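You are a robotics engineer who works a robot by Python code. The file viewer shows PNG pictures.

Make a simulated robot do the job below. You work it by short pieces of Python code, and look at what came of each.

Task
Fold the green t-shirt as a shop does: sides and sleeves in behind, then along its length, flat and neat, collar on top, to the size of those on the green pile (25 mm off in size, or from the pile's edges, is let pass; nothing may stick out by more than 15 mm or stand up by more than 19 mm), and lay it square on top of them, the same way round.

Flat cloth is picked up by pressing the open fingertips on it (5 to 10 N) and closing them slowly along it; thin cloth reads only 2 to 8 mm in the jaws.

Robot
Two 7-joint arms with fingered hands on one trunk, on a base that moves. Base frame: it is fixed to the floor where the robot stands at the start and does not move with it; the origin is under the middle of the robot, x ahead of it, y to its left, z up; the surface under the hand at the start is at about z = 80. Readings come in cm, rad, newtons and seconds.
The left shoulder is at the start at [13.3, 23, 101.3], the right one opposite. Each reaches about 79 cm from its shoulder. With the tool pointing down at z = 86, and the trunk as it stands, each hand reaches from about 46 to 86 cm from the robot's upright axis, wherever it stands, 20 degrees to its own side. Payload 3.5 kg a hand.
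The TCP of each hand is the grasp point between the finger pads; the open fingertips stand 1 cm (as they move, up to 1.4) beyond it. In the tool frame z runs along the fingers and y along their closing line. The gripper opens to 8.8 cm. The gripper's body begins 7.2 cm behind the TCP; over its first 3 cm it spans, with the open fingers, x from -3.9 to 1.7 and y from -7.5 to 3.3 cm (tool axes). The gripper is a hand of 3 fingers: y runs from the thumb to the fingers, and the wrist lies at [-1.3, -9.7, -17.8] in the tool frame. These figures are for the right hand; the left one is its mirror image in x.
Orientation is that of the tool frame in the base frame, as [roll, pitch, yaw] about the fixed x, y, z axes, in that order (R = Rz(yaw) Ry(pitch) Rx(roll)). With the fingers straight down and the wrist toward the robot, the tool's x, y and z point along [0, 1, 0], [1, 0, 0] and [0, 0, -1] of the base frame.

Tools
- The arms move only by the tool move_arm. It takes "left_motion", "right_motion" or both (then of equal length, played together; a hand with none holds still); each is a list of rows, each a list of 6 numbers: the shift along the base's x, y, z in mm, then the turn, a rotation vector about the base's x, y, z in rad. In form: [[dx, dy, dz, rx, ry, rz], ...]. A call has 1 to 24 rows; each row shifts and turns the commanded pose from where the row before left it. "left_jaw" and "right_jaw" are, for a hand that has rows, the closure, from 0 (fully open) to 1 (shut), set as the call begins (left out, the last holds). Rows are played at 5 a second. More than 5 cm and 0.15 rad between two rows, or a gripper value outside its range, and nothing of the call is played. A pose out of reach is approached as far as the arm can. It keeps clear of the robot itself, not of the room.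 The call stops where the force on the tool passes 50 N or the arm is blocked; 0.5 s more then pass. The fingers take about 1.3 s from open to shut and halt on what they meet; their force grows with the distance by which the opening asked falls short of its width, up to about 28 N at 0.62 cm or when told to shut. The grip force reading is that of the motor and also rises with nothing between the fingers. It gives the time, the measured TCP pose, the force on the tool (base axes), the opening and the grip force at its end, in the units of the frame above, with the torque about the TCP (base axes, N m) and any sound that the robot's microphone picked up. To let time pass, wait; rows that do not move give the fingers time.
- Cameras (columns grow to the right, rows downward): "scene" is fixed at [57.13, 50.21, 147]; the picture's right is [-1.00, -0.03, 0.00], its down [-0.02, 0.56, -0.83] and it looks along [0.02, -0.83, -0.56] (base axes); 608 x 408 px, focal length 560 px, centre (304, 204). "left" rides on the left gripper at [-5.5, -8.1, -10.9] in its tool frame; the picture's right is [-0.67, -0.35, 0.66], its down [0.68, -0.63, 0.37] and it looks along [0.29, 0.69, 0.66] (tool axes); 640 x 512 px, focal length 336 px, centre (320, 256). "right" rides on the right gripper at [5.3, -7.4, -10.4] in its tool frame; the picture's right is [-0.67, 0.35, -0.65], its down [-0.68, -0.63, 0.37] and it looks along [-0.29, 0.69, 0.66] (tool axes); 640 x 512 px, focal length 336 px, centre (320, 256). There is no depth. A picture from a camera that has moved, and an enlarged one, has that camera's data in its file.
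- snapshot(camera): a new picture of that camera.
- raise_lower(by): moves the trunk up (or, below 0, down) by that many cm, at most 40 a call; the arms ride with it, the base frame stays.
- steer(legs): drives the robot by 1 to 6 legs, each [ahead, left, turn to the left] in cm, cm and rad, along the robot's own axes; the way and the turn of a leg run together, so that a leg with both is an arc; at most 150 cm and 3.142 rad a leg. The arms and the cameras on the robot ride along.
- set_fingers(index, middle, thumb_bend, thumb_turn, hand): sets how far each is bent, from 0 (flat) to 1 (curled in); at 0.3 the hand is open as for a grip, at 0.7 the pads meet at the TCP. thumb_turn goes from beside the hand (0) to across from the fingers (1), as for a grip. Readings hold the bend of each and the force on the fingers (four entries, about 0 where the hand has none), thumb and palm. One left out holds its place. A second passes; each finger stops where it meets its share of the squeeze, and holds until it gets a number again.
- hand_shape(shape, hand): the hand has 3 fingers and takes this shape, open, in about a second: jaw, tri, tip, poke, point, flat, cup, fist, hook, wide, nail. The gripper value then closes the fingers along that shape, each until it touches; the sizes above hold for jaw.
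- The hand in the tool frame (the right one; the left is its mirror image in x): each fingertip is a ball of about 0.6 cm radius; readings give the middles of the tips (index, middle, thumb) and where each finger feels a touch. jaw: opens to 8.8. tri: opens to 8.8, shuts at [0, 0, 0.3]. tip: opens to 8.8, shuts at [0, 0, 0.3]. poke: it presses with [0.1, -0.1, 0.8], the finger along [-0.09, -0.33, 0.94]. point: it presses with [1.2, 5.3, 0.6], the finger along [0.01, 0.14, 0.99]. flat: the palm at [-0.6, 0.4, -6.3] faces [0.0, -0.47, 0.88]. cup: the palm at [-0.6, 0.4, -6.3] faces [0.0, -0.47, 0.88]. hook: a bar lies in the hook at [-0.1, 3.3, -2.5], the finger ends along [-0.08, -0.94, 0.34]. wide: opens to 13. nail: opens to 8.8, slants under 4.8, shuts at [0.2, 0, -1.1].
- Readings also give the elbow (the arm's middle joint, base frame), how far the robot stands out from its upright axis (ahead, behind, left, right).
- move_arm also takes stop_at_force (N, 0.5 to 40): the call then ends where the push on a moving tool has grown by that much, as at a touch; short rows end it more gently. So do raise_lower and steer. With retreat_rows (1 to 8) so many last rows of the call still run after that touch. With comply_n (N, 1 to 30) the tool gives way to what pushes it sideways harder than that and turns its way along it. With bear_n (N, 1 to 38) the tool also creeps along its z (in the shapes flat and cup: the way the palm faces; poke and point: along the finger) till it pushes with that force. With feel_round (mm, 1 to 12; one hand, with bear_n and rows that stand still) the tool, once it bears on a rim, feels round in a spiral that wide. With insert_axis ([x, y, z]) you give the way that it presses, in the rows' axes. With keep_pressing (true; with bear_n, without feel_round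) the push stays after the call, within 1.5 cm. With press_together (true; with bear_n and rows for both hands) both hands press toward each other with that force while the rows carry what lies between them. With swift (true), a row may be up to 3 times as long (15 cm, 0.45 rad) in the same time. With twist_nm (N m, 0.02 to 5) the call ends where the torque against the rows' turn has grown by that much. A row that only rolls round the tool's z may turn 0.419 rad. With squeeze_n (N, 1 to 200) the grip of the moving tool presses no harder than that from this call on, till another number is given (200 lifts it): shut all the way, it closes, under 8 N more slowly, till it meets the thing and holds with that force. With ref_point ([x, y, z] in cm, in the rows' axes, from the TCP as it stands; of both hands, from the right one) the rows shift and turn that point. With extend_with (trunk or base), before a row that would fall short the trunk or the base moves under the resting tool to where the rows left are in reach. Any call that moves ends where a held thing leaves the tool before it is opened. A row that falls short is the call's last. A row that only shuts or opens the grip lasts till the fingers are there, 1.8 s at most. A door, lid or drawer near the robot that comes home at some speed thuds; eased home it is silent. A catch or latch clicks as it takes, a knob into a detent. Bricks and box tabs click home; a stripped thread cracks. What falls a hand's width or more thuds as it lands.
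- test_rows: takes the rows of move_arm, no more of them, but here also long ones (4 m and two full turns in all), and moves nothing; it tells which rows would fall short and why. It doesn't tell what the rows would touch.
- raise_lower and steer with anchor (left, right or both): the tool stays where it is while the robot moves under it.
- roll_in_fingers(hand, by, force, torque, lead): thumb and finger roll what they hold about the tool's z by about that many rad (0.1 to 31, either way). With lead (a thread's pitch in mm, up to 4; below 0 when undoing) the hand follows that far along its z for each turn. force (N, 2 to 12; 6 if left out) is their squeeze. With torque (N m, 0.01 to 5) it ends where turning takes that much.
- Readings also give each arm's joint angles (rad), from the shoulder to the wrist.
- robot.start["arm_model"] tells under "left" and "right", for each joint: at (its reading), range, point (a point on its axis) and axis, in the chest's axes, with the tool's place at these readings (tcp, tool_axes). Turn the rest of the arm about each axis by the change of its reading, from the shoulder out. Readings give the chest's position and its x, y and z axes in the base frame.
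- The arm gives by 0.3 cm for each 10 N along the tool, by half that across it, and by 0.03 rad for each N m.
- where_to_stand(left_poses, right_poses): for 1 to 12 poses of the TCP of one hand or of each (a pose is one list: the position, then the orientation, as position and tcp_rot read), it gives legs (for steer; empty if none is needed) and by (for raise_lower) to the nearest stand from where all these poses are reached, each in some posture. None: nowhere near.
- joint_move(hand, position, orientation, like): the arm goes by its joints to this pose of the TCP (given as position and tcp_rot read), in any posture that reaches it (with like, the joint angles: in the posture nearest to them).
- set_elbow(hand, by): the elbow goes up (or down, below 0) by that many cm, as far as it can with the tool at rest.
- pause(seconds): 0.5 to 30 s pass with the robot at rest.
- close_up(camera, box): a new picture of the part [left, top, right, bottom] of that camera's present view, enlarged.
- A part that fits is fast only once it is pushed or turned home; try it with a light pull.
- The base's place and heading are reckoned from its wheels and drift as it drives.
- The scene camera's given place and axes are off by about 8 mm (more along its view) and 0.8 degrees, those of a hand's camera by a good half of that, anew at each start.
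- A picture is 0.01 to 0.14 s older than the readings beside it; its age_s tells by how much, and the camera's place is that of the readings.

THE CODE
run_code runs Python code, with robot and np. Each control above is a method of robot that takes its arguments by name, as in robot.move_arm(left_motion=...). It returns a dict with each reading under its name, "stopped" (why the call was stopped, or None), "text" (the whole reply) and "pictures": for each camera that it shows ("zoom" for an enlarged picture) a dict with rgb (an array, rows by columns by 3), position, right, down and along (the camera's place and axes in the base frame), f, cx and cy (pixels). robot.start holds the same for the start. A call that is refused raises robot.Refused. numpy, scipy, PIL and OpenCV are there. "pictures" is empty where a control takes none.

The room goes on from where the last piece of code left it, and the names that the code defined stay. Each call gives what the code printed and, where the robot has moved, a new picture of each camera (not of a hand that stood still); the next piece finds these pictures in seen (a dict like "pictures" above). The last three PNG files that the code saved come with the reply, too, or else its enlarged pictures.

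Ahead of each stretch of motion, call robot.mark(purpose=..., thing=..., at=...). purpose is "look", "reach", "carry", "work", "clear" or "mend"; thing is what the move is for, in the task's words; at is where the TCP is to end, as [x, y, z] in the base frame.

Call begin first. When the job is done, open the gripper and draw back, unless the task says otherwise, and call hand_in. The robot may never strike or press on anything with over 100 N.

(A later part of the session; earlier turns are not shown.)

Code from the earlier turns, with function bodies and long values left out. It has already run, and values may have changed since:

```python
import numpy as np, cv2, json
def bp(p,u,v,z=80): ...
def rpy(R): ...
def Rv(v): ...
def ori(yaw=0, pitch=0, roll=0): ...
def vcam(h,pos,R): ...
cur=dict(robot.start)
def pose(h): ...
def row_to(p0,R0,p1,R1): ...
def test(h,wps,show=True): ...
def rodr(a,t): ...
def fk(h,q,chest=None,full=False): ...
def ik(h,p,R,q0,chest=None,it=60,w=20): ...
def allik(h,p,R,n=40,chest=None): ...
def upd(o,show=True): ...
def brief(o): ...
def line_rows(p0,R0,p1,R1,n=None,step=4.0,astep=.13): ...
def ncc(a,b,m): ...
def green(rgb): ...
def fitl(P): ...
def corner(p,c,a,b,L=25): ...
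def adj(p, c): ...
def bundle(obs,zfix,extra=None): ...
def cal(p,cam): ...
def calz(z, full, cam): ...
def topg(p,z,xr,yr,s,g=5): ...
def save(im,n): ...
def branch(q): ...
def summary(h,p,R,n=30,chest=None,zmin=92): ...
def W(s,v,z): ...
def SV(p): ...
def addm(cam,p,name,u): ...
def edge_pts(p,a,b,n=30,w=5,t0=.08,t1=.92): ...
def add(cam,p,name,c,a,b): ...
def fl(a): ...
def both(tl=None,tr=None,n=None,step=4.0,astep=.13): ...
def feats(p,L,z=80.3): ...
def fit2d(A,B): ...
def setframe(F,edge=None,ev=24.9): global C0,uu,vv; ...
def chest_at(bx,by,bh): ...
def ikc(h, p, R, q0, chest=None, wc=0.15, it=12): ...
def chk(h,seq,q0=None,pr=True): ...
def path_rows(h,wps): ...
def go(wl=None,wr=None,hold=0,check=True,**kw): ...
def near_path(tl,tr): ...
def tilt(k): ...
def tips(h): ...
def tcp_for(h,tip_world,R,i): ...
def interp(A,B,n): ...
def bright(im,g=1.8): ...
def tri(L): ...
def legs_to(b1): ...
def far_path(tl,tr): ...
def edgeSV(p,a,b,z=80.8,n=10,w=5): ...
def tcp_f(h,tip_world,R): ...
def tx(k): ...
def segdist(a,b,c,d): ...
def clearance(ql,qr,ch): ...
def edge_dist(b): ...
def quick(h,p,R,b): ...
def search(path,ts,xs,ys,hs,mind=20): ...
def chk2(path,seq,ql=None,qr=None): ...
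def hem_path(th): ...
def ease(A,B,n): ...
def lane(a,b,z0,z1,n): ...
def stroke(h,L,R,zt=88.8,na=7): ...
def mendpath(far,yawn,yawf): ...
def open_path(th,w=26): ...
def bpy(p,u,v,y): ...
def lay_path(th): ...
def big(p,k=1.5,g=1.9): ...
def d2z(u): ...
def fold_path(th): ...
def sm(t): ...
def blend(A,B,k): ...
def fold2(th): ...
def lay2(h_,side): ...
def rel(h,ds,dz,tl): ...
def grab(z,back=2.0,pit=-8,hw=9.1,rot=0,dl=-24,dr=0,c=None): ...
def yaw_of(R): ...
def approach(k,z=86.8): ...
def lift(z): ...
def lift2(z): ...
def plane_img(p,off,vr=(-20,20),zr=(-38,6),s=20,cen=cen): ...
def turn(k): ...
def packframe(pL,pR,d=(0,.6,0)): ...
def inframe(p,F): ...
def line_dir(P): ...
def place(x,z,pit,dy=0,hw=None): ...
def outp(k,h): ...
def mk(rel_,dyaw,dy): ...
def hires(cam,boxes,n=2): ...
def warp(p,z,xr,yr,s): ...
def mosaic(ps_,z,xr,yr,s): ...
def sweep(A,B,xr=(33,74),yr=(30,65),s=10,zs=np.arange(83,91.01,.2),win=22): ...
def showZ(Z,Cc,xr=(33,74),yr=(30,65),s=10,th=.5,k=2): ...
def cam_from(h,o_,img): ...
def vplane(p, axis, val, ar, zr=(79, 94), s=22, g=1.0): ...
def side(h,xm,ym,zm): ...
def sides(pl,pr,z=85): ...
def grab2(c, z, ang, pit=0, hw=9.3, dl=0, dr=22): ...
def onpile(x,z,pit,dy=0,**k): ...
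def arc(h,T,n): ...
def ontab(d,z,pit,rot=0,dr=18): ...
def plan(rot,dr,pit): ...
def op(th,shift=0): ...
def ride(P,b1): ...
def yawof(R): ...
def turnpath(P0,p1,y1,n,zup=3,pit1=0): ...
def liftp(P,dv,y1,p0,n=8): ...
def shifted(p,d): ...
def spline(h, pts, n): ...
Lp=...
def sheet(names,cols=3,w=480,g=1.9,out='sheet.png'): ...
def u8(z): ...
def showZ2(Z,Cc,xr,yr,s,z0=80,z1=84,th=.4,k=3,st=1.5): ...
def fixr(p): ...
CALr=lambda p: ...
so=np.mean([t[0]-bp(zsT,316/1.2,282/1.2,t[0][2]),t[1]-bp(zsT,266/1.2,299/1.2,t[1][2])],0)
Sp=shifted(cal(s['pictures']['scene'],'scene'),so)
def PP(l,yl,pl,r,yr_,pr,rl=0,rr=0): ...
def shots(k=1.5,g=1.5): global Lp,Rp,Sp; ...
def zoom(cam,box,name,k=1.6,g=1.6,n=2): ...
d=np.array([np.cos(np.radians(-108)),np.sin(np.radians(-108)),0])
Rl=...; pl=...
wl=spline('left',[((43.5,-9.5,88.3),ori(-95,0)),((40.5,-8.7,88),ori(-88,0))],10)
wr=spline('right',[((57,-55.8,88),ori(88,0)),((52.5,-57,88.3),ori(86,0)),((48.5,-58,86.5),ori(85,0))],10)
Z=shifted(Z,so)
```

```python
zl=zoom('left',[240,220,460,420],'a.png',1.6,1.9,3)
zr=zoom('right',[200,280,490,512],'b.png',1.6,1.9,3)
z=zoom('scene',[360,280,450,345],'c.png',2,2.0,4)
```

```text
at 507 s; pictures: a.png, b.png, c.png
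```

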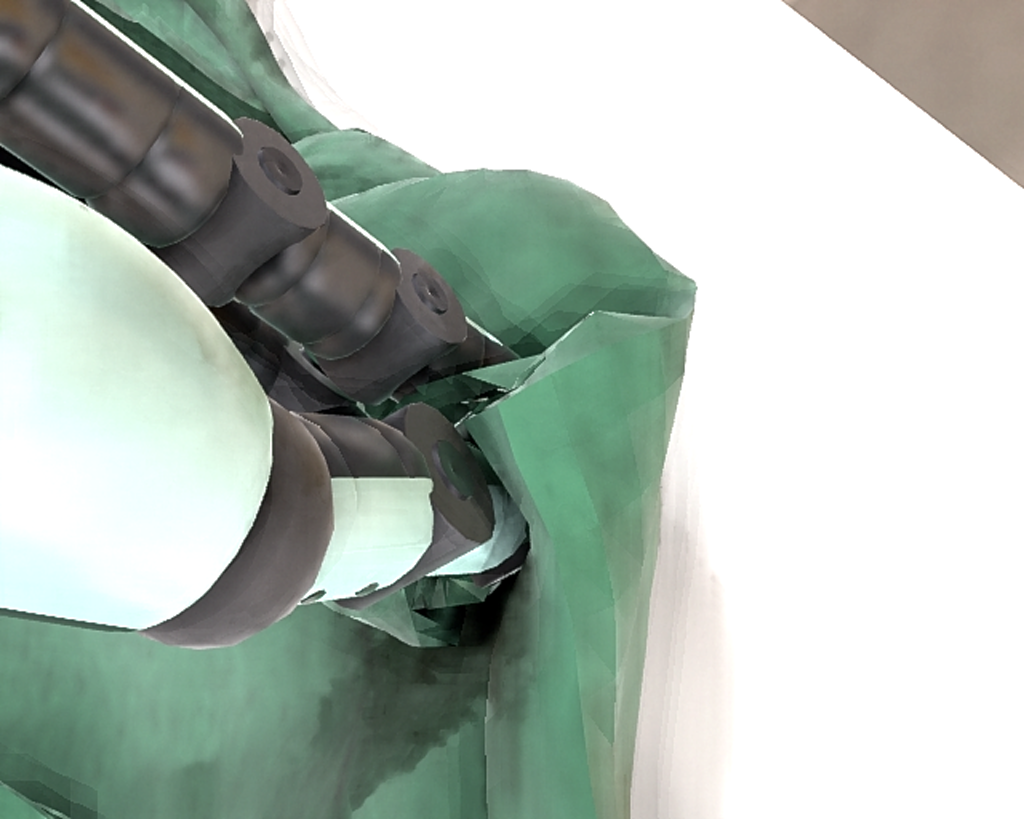

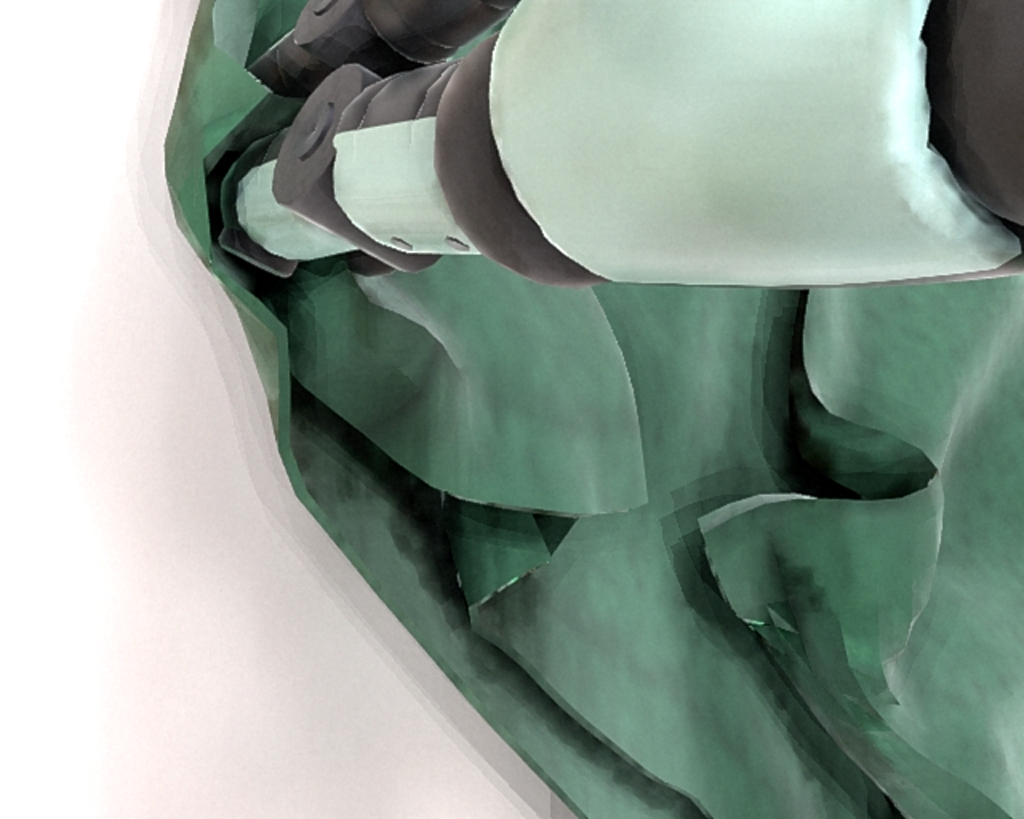

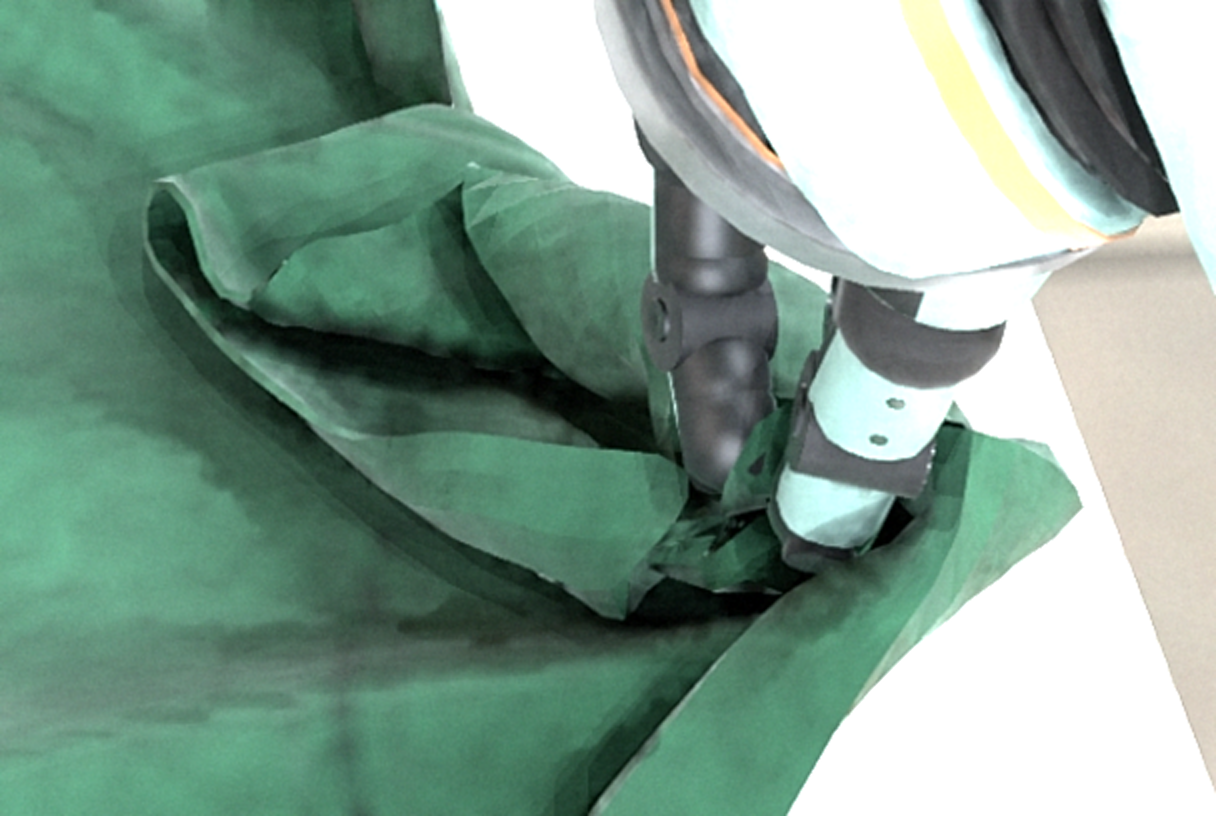

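```python
robot.mark(purpose='work',thing='near side and sleeve of the green t-shirt (fold in)',at=[65,-8,85])
wl=spline('left',[((42.5,-8.4,91.8),ori(-86,0)),((46,-8,94.5),ori(-84,0)),((51,-7.8,95.5),ori(-82,0))],10)
wr=spline('right',[((49.6,-58.8,87.6),ori(85,0)),((51.5,-59.5,88.2),ori(85,0))],10)
go(wl,wr)
z=zoom('scene',[240,135,390,255],'b.png',2,1.7,3);z2=zoom('scene',[270,225,450,405],'a.png',2,1.8,3)
```

```text
t 509.3 stopped None base [-0.36, -30.3, 0.049]
  left [50.95, -7.84, 95.42] [-3.14, -0.003, 0.141] F [-0.1, -3.8, -0.7] gap 0.0 grip 16.2 q [0.951, 0.836, -0.326, 1.606, 2.208, -1.962, -0.129]
  right [51.47, -59.48, 88.21] [-3.136, 0.002, 3.054] F [0.8, 1.3, -2.3] gap 0.0 grip 15.5 q [0.874, 1.281, -0.719, 1.531, 2.405, -1.452, -0.745]
at 510 s; pictures: scene, right, left, b.png, a.png
```

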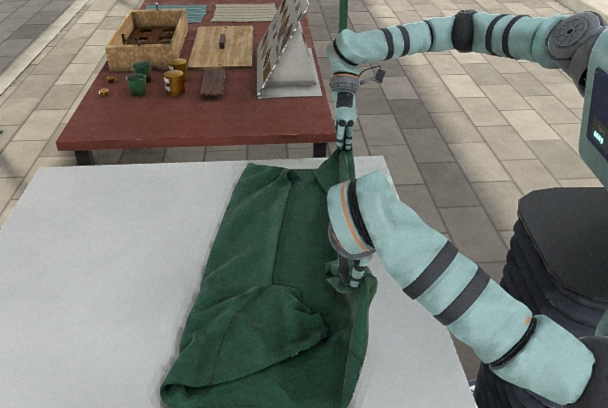

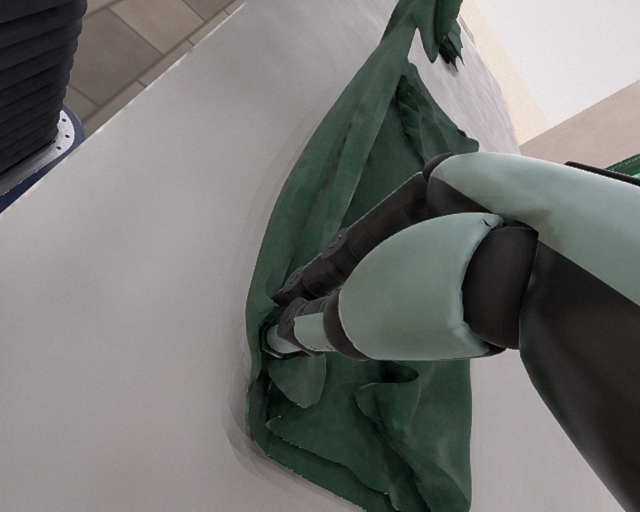

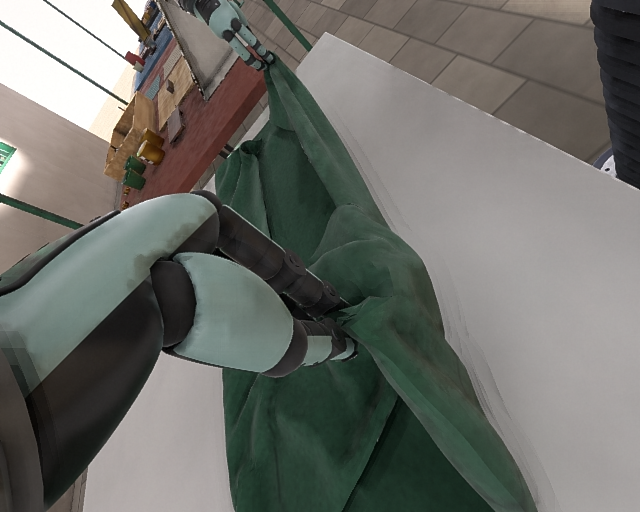

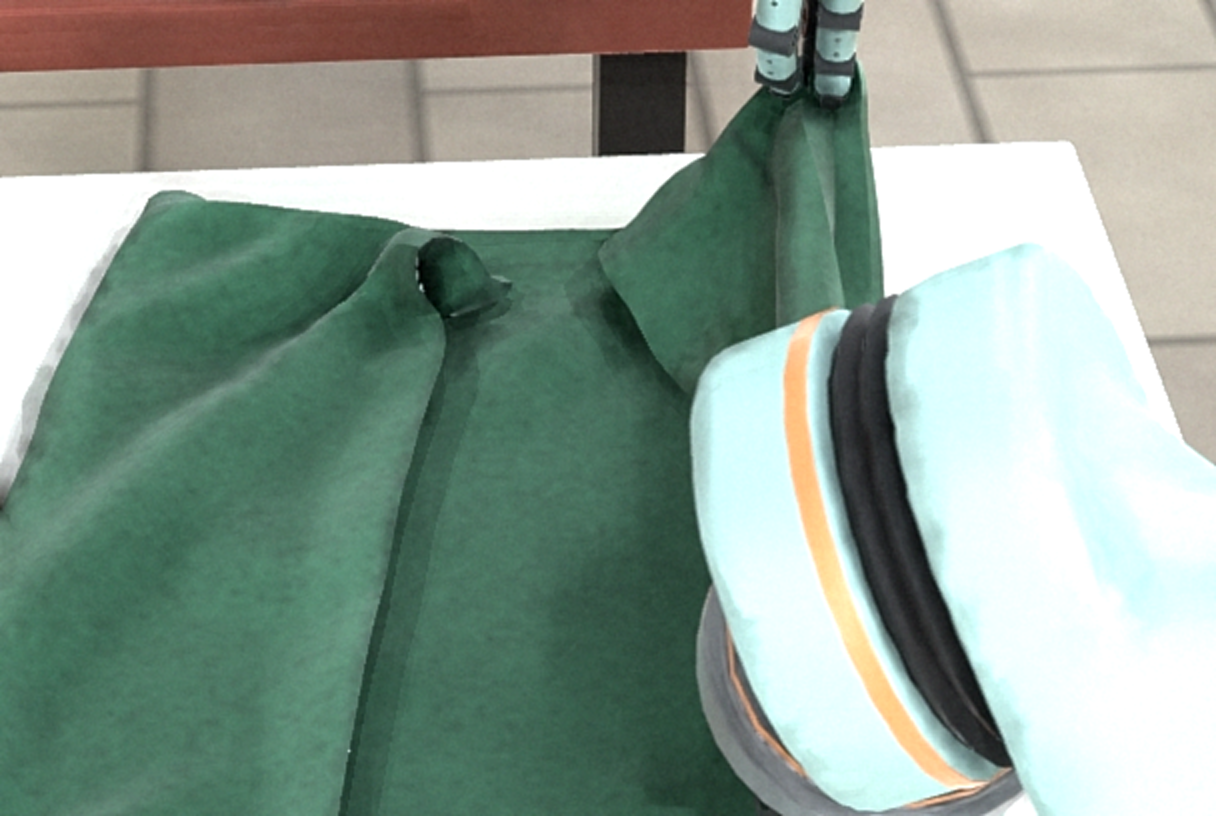

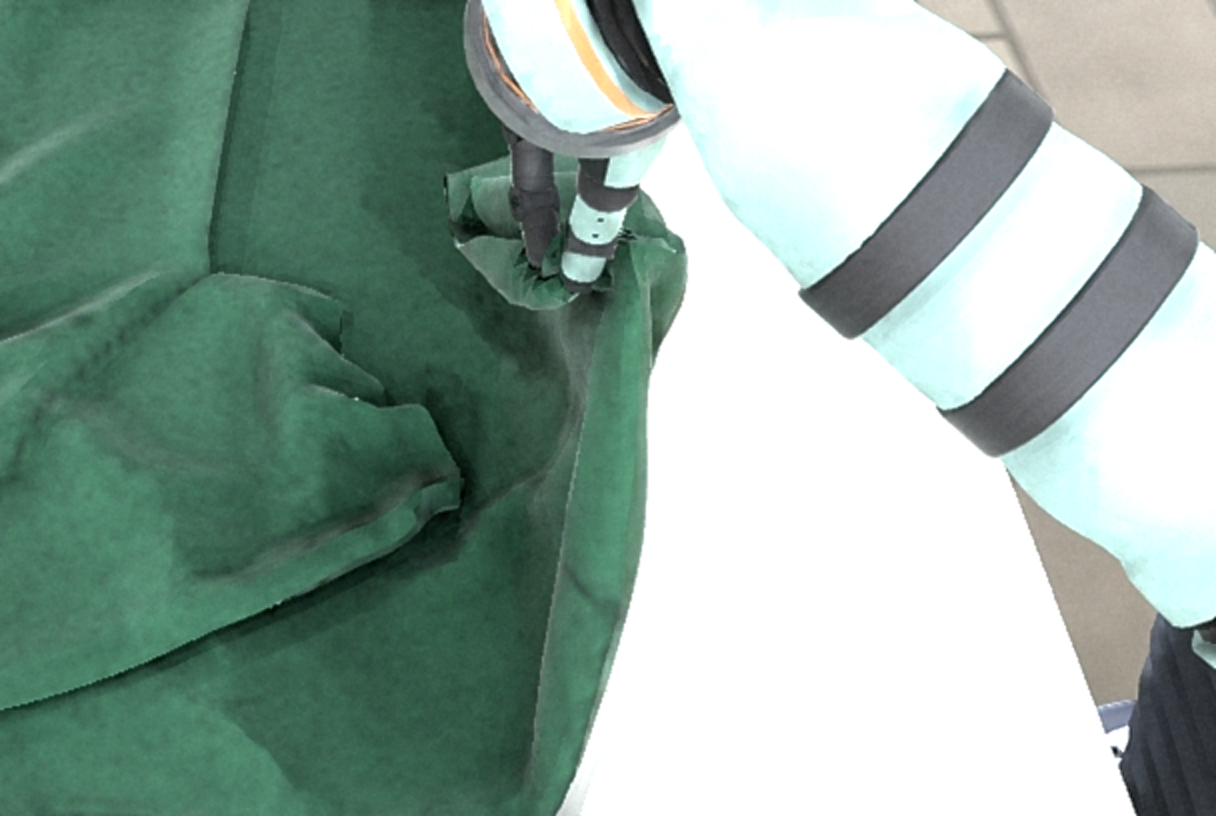

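```python
wl=spline('left',[((56.5,-8,94.6),ori(-80,0)),((61,-8.4,91.6),ori(-78,0)),((63.5,-8.8,88.8),ori(-76,0))],9)
wr=spline('right',[((54,-59.6,87.3),ori(85,0)),((56,-59.6,85.2),ori(85,0))],9)
go(wl,wr)
Z=shifted(hires('scene',[[150,140,450,408]],3)[0],so)
save(topg(dict(Z,rgb=bright(Z['rgb'].astype(np.uint8),1.6)),81,(40,83),(-66,6),16,5),'c.png')
shots();save(big(Lp,1.6,1.5),'a.png');save(big(Rp,1.6,1.5),'b.png')
```

```text
t 512.5 stopped None base [-0.36, -30.3, 0.049]
  left [63.54, -8.77, 88.88] [3.138, 0.002, 0.239] F [0.8, -3.9, -1.5] gap 0.0 grip 16.0 q [1.23, 0.531, -0.354, 0.78, 1.895, -1.806, -0.597]
  right [56.02, -59.67, 85.17] [-3.138, -0.002, 3.054] F [0.1, 1.0, -2.0] gap 0.0 grip 16.3 q [0.962, 1.105, -0.756, 1.239, 2.382, -1.536, -0.836]
at 513 s; pictures: scene, right, left, c.png, a.png, b.png
```

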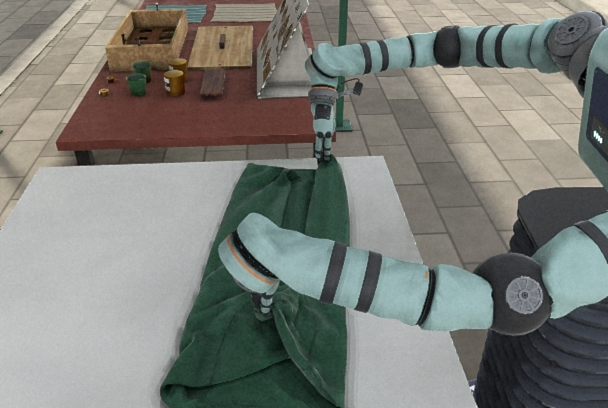

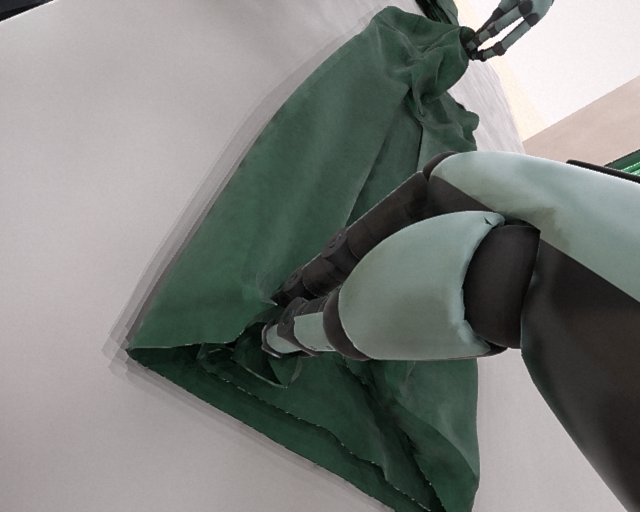

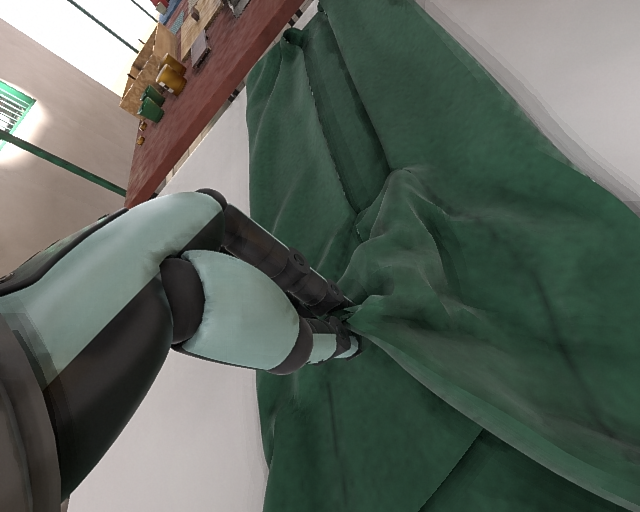

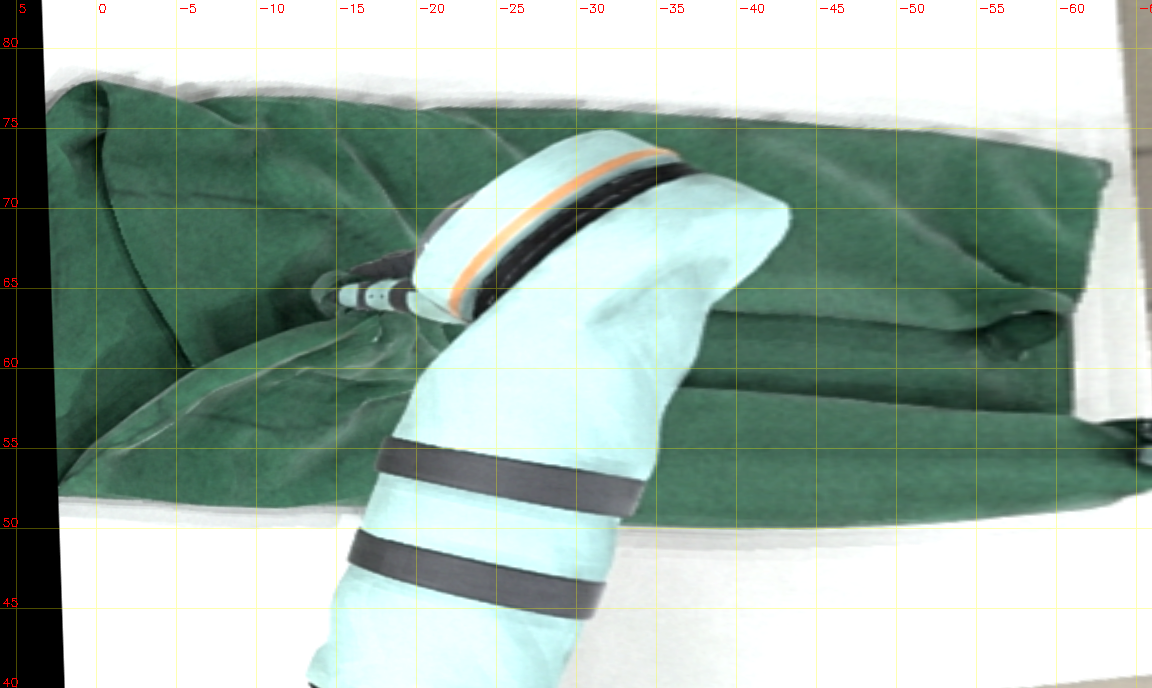

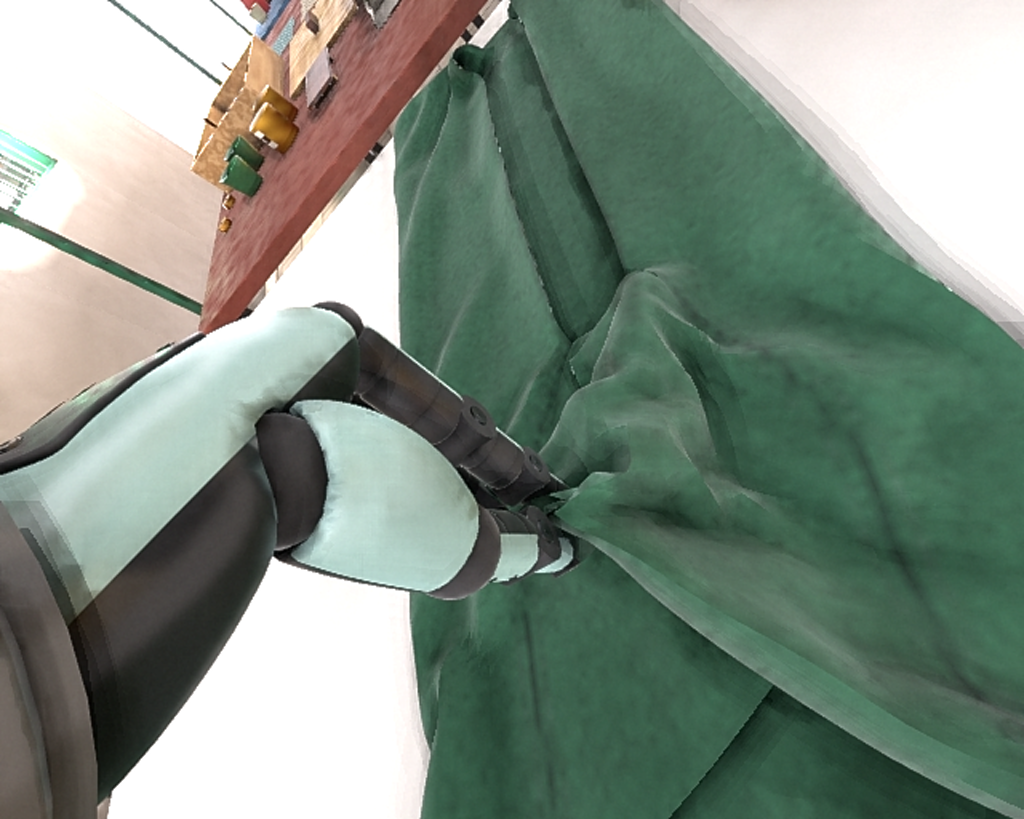

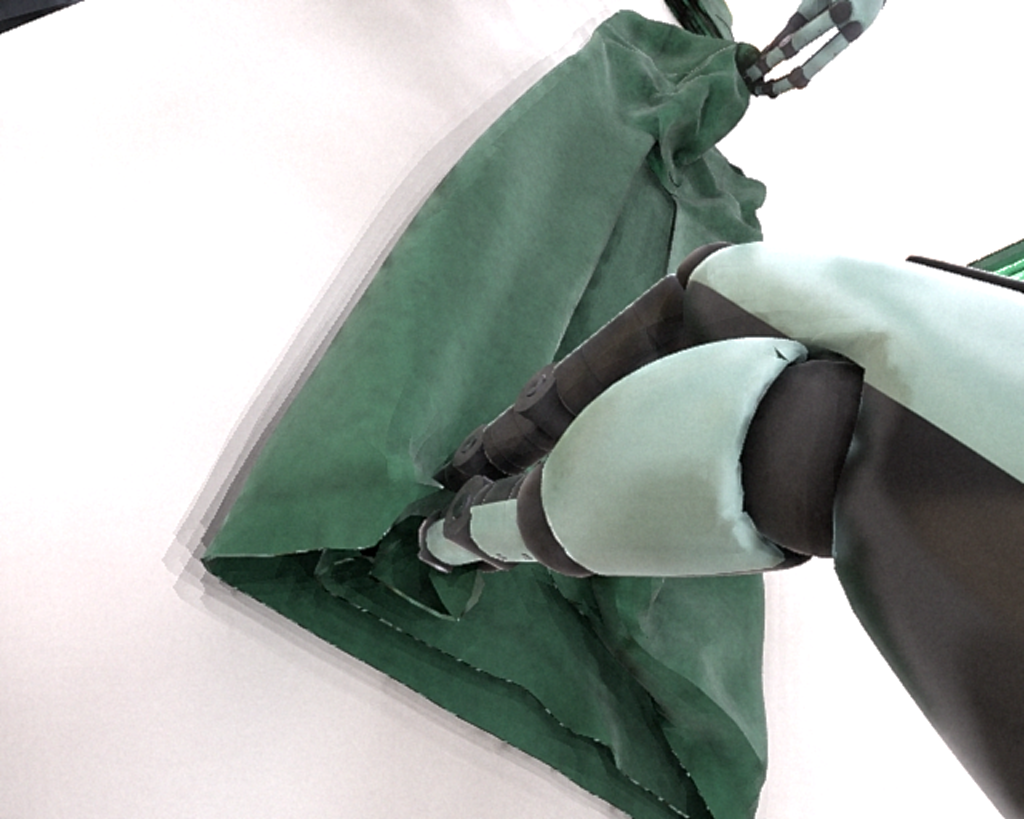

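```python
zr=zoom('right',[110,270,400,502],'b.png',1.7,2.1,4)
z=zoom('scene',[265,135,365,205],'a.png',2,1.9,4)
zl=zoom('left',[260,0,400,112],'c.png',1.6,1.8,3)
for c in [(100,345),(320,350),(400,400),(590,430)]: print(c,[bp(zr,*(np.array(c)/1.7),zz).round(1).tolist() for zz in (80.6,81.5,82.5)])
```

```text
(100, 345) [[52.9, -62.2, 80.6], [52.8, -62.5, 81.5], [52.7, -62.7, 82.5]]
(320, 350) [[54.9, -61.2, 80.6], [54.6, -61.5, 81.5], [54.4, -61.8, 82.5]]
(400, 400) [[56.0, -61.2, 80.6], [55.7, -61.5, 81.5], [55.3, -61.8, 82.5]]
(590, 430) [[58.4, -60.3, 80.6], [57.9, -60.6, 81.5], [57.4, -61.0, 82.5]]
at 513 s; pictures: b.png, a.png, c.png
```

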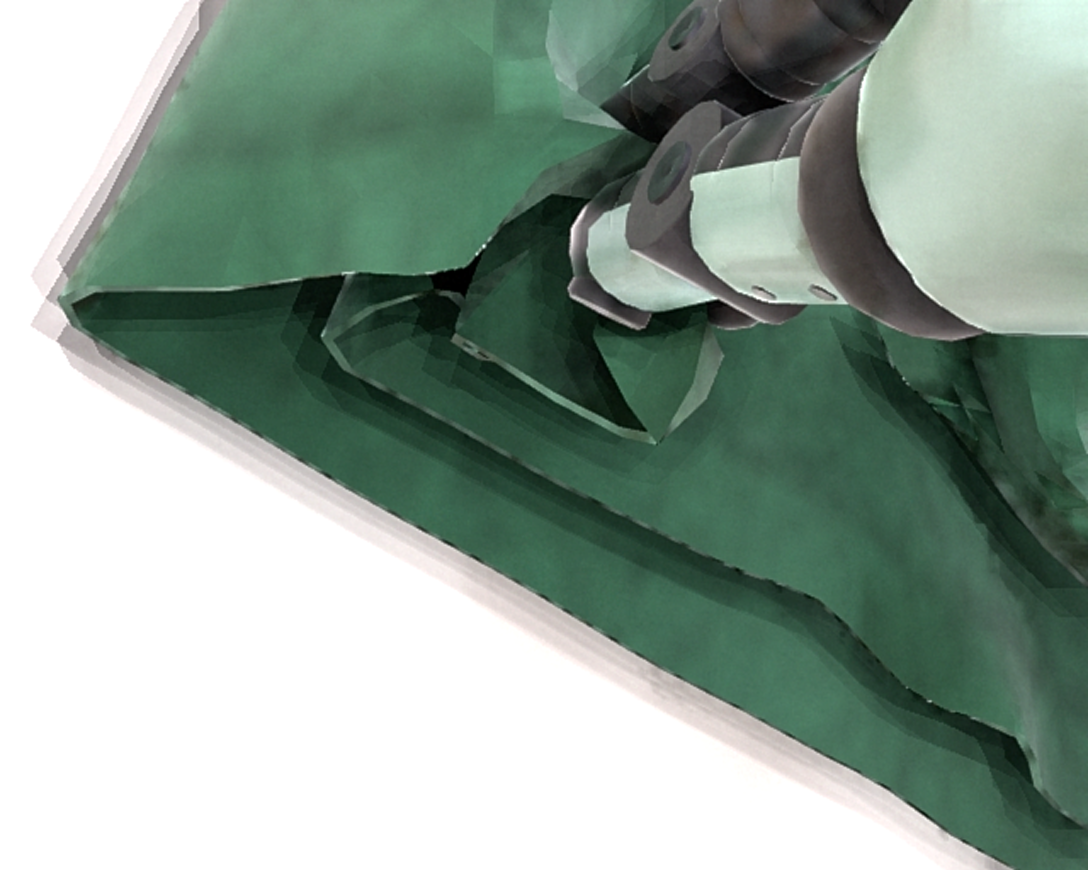

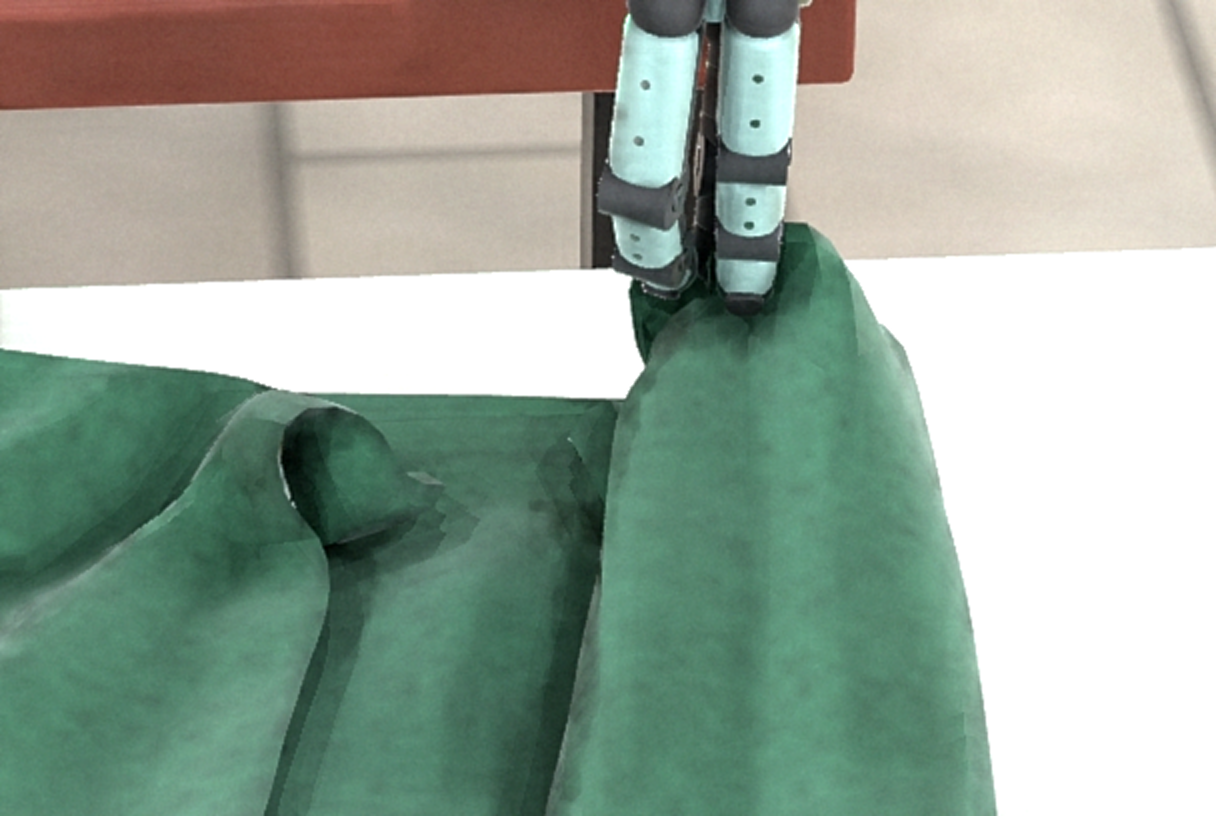

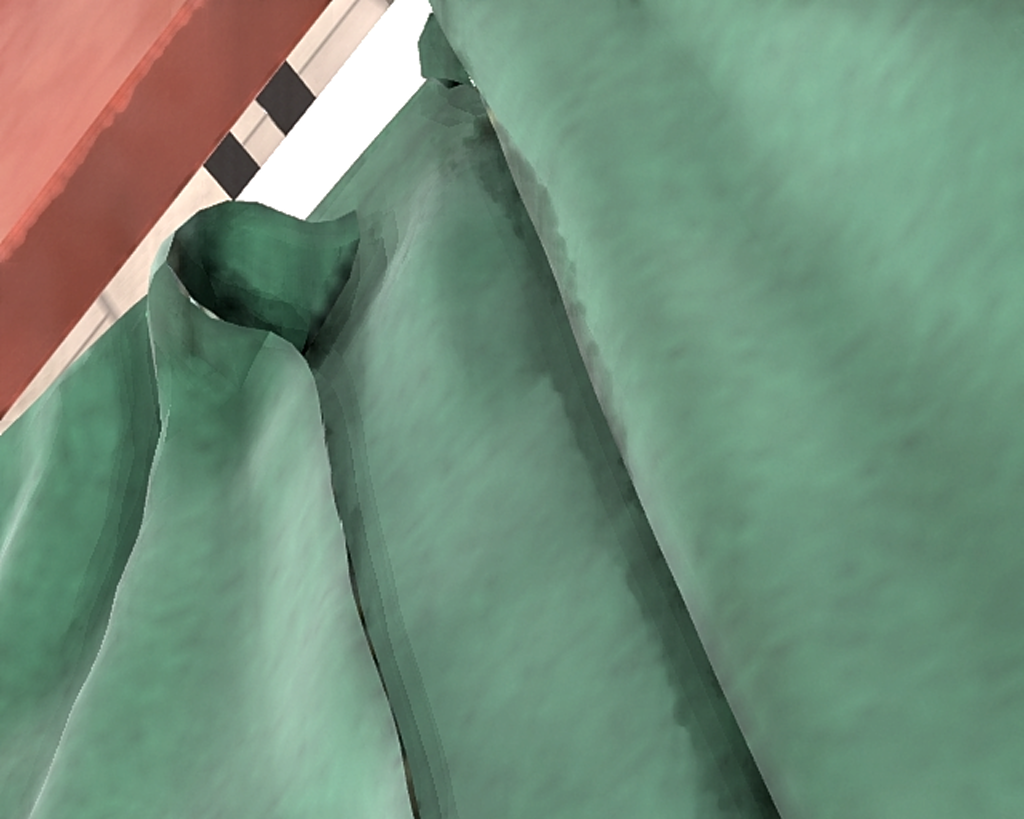

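```python
wl=spline('left',[((65,-8.4,86.6),ori(-70,0)),((66,-7.5,85.0),ori(-65,0)),((66.4,-6.9,84.3),ori(-62,0))],10)
wr=spline('right',[((57.6,-59.5,84.6),ori(85,0)),((58.6,-59.3,83.5),ori(85,0)),((57.5,-59.1,82.6),ori(85,0))],10)
go(wl,wr)
Z=shifted(hires('scene',[[150,140,450,408]],3)[0],so)
save(topg(dict(Z,rgb=bright(Z['rgb'].astype(np.uint8),1.6)),81,(40,83),(-66,6),16,5),'c.png')
shots();save(big(Lp,1.6,1.5),'a.png');zr=zoom('right',[60,230,400,502],'b.png',1.7,2.1,3)
```

```text
t 515.4 stopped None base [-0.36, -30.3, 0.049]
  left [66.47, -6.95, 84.18] [-3.142, 0.002, 0.492] F [0.9, -3.0, -0.9] gap 0.0 grip 16.2 q [1.239, 0.487, -0.363, 0.585, 1.716, -1.522, -0.663]
  right [57.55, -59.08, 82.61] [3.136, -0.003, 3.056] F [0.2, 1.0, -0.6] gap 0.0 grip 16.0 q [0.979, 1.012, -0.761, 1.107, 2.353, -1.539, -0.901]
at 516 s; pictures: scene, right, left, c.png, a.png, b.png
```

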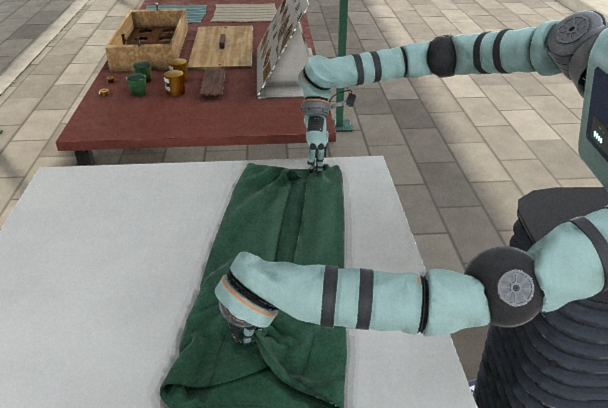

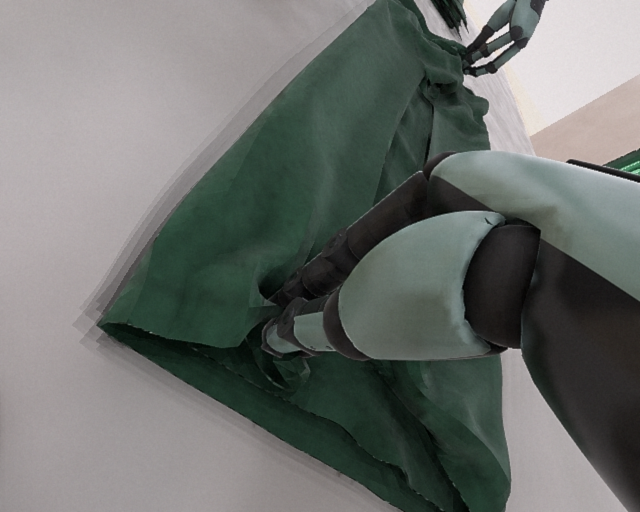

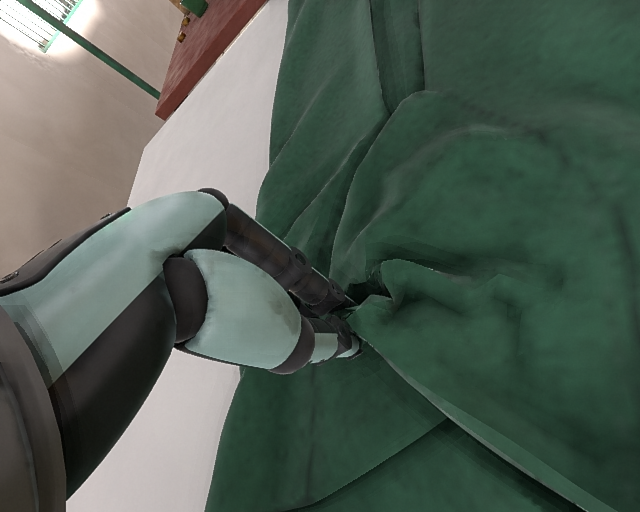

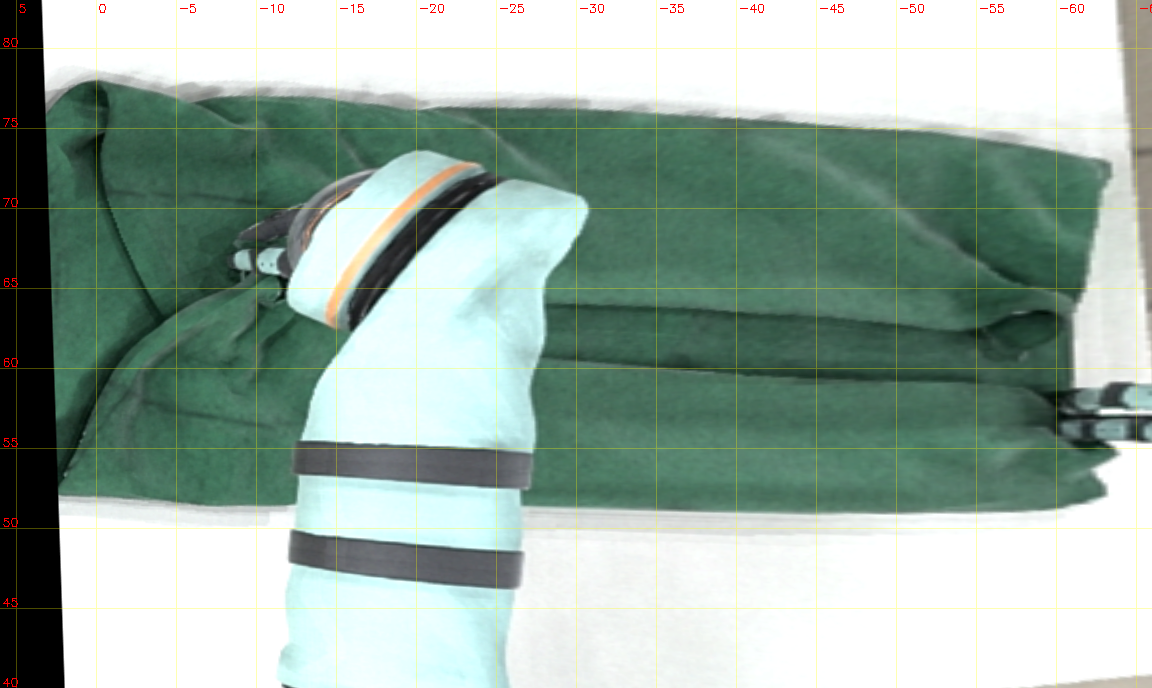

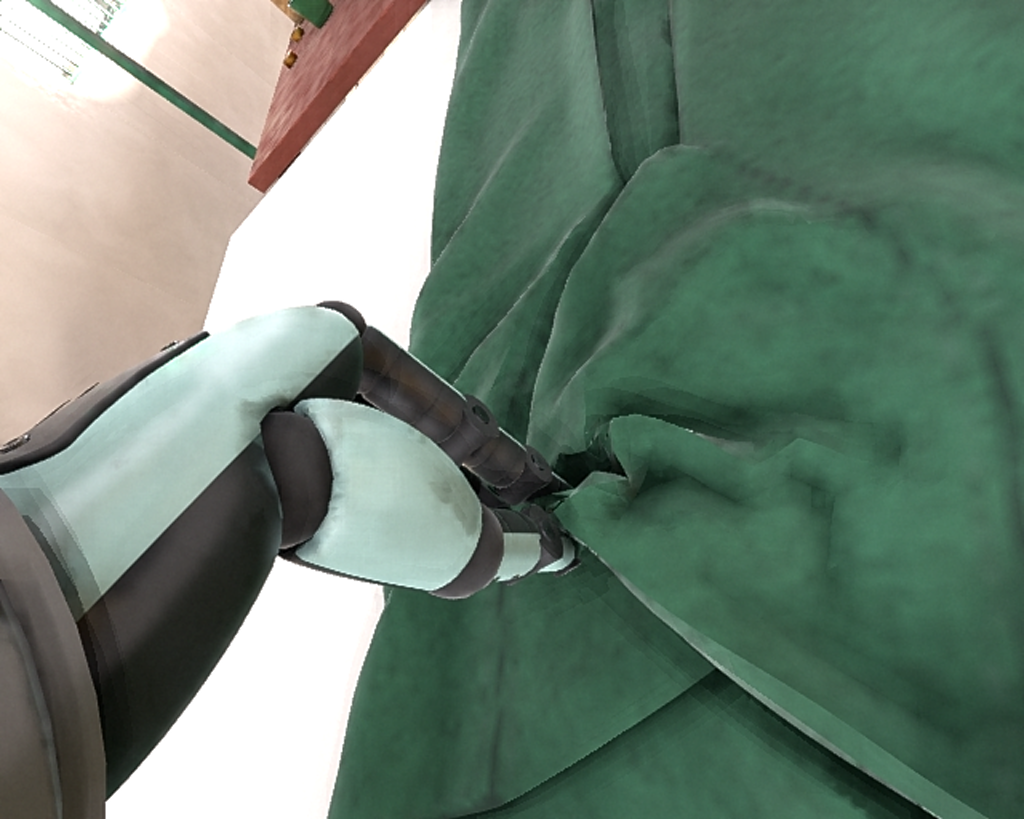

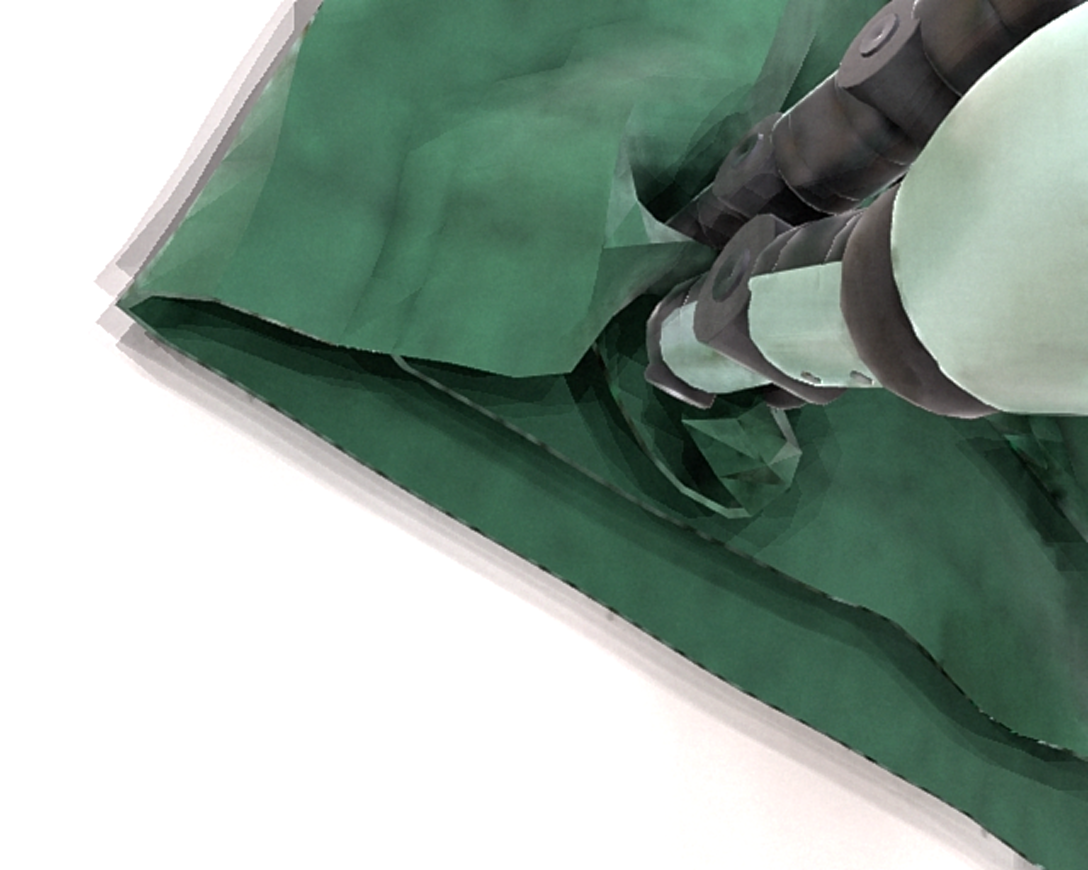

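```python
robot.mark(purpose='clear',thing='green t-shirt',at=[52,2,98])
pr,Rr=pose('right');pl,Rl=pose('left')
wl=[(pl,Rl),(pl+[0,0,.1],Rl),(pl+[.1,0,.4],Rl)]+spline('left',[(pl+[.4,0,2.2],Rl),(pl+[-.5,1,7],ori(-62,0)),((56,0,97),ori(-58,0))],9)
wr=[(pr,Rr),(pr+[0,0,.1],Rr),(pr+[0,0,.4],Rr)]+spline('right',[(pr+[.1,0,2.2],Rr),((59.3,-58.4,87),ori(80,0))],9)
go(wl,wr,left_jaw=.68,right_jaw=.66)
Z=shifted(hires('scene',[[150,140,450,408]],3)[0],so)
save(topg(dict(Z,rgb=bright(Z['rgb'].astype(np.uint8),1.6)),81,(40,83),(-66,6),16,5),'c.png')
z=zoom('scene',[240,145,355,220],'a.png',2,1.9,4);zr=zoom('right',[100,200,490,512],'b.png',1.7,2.0,3)
```

```text
t 519.3 stopped None base [-0.36, -30.3, 0.049]
  left [55.91, -0.01, 97.07] [-3.138, -0.003, 0.557] F [-0.5, -2.2, -0.1] gap 2.81 grip 0.0 q [0.962, 0.923, -0.258, 1.457, 2.039, -1.836, -0.026]
  right [59.25, -58.42, 86.99] [-3.14, 0.005, 2.969] F [0.6, 0.6, -0.6] gap 3.0 grip 0.1 q [1.066, 1.058, -0.801, 1.141, 2.361, -1.51, -0.773]
at 519 s; pictures: scene, right, left, c.png, a.png, b.png
```

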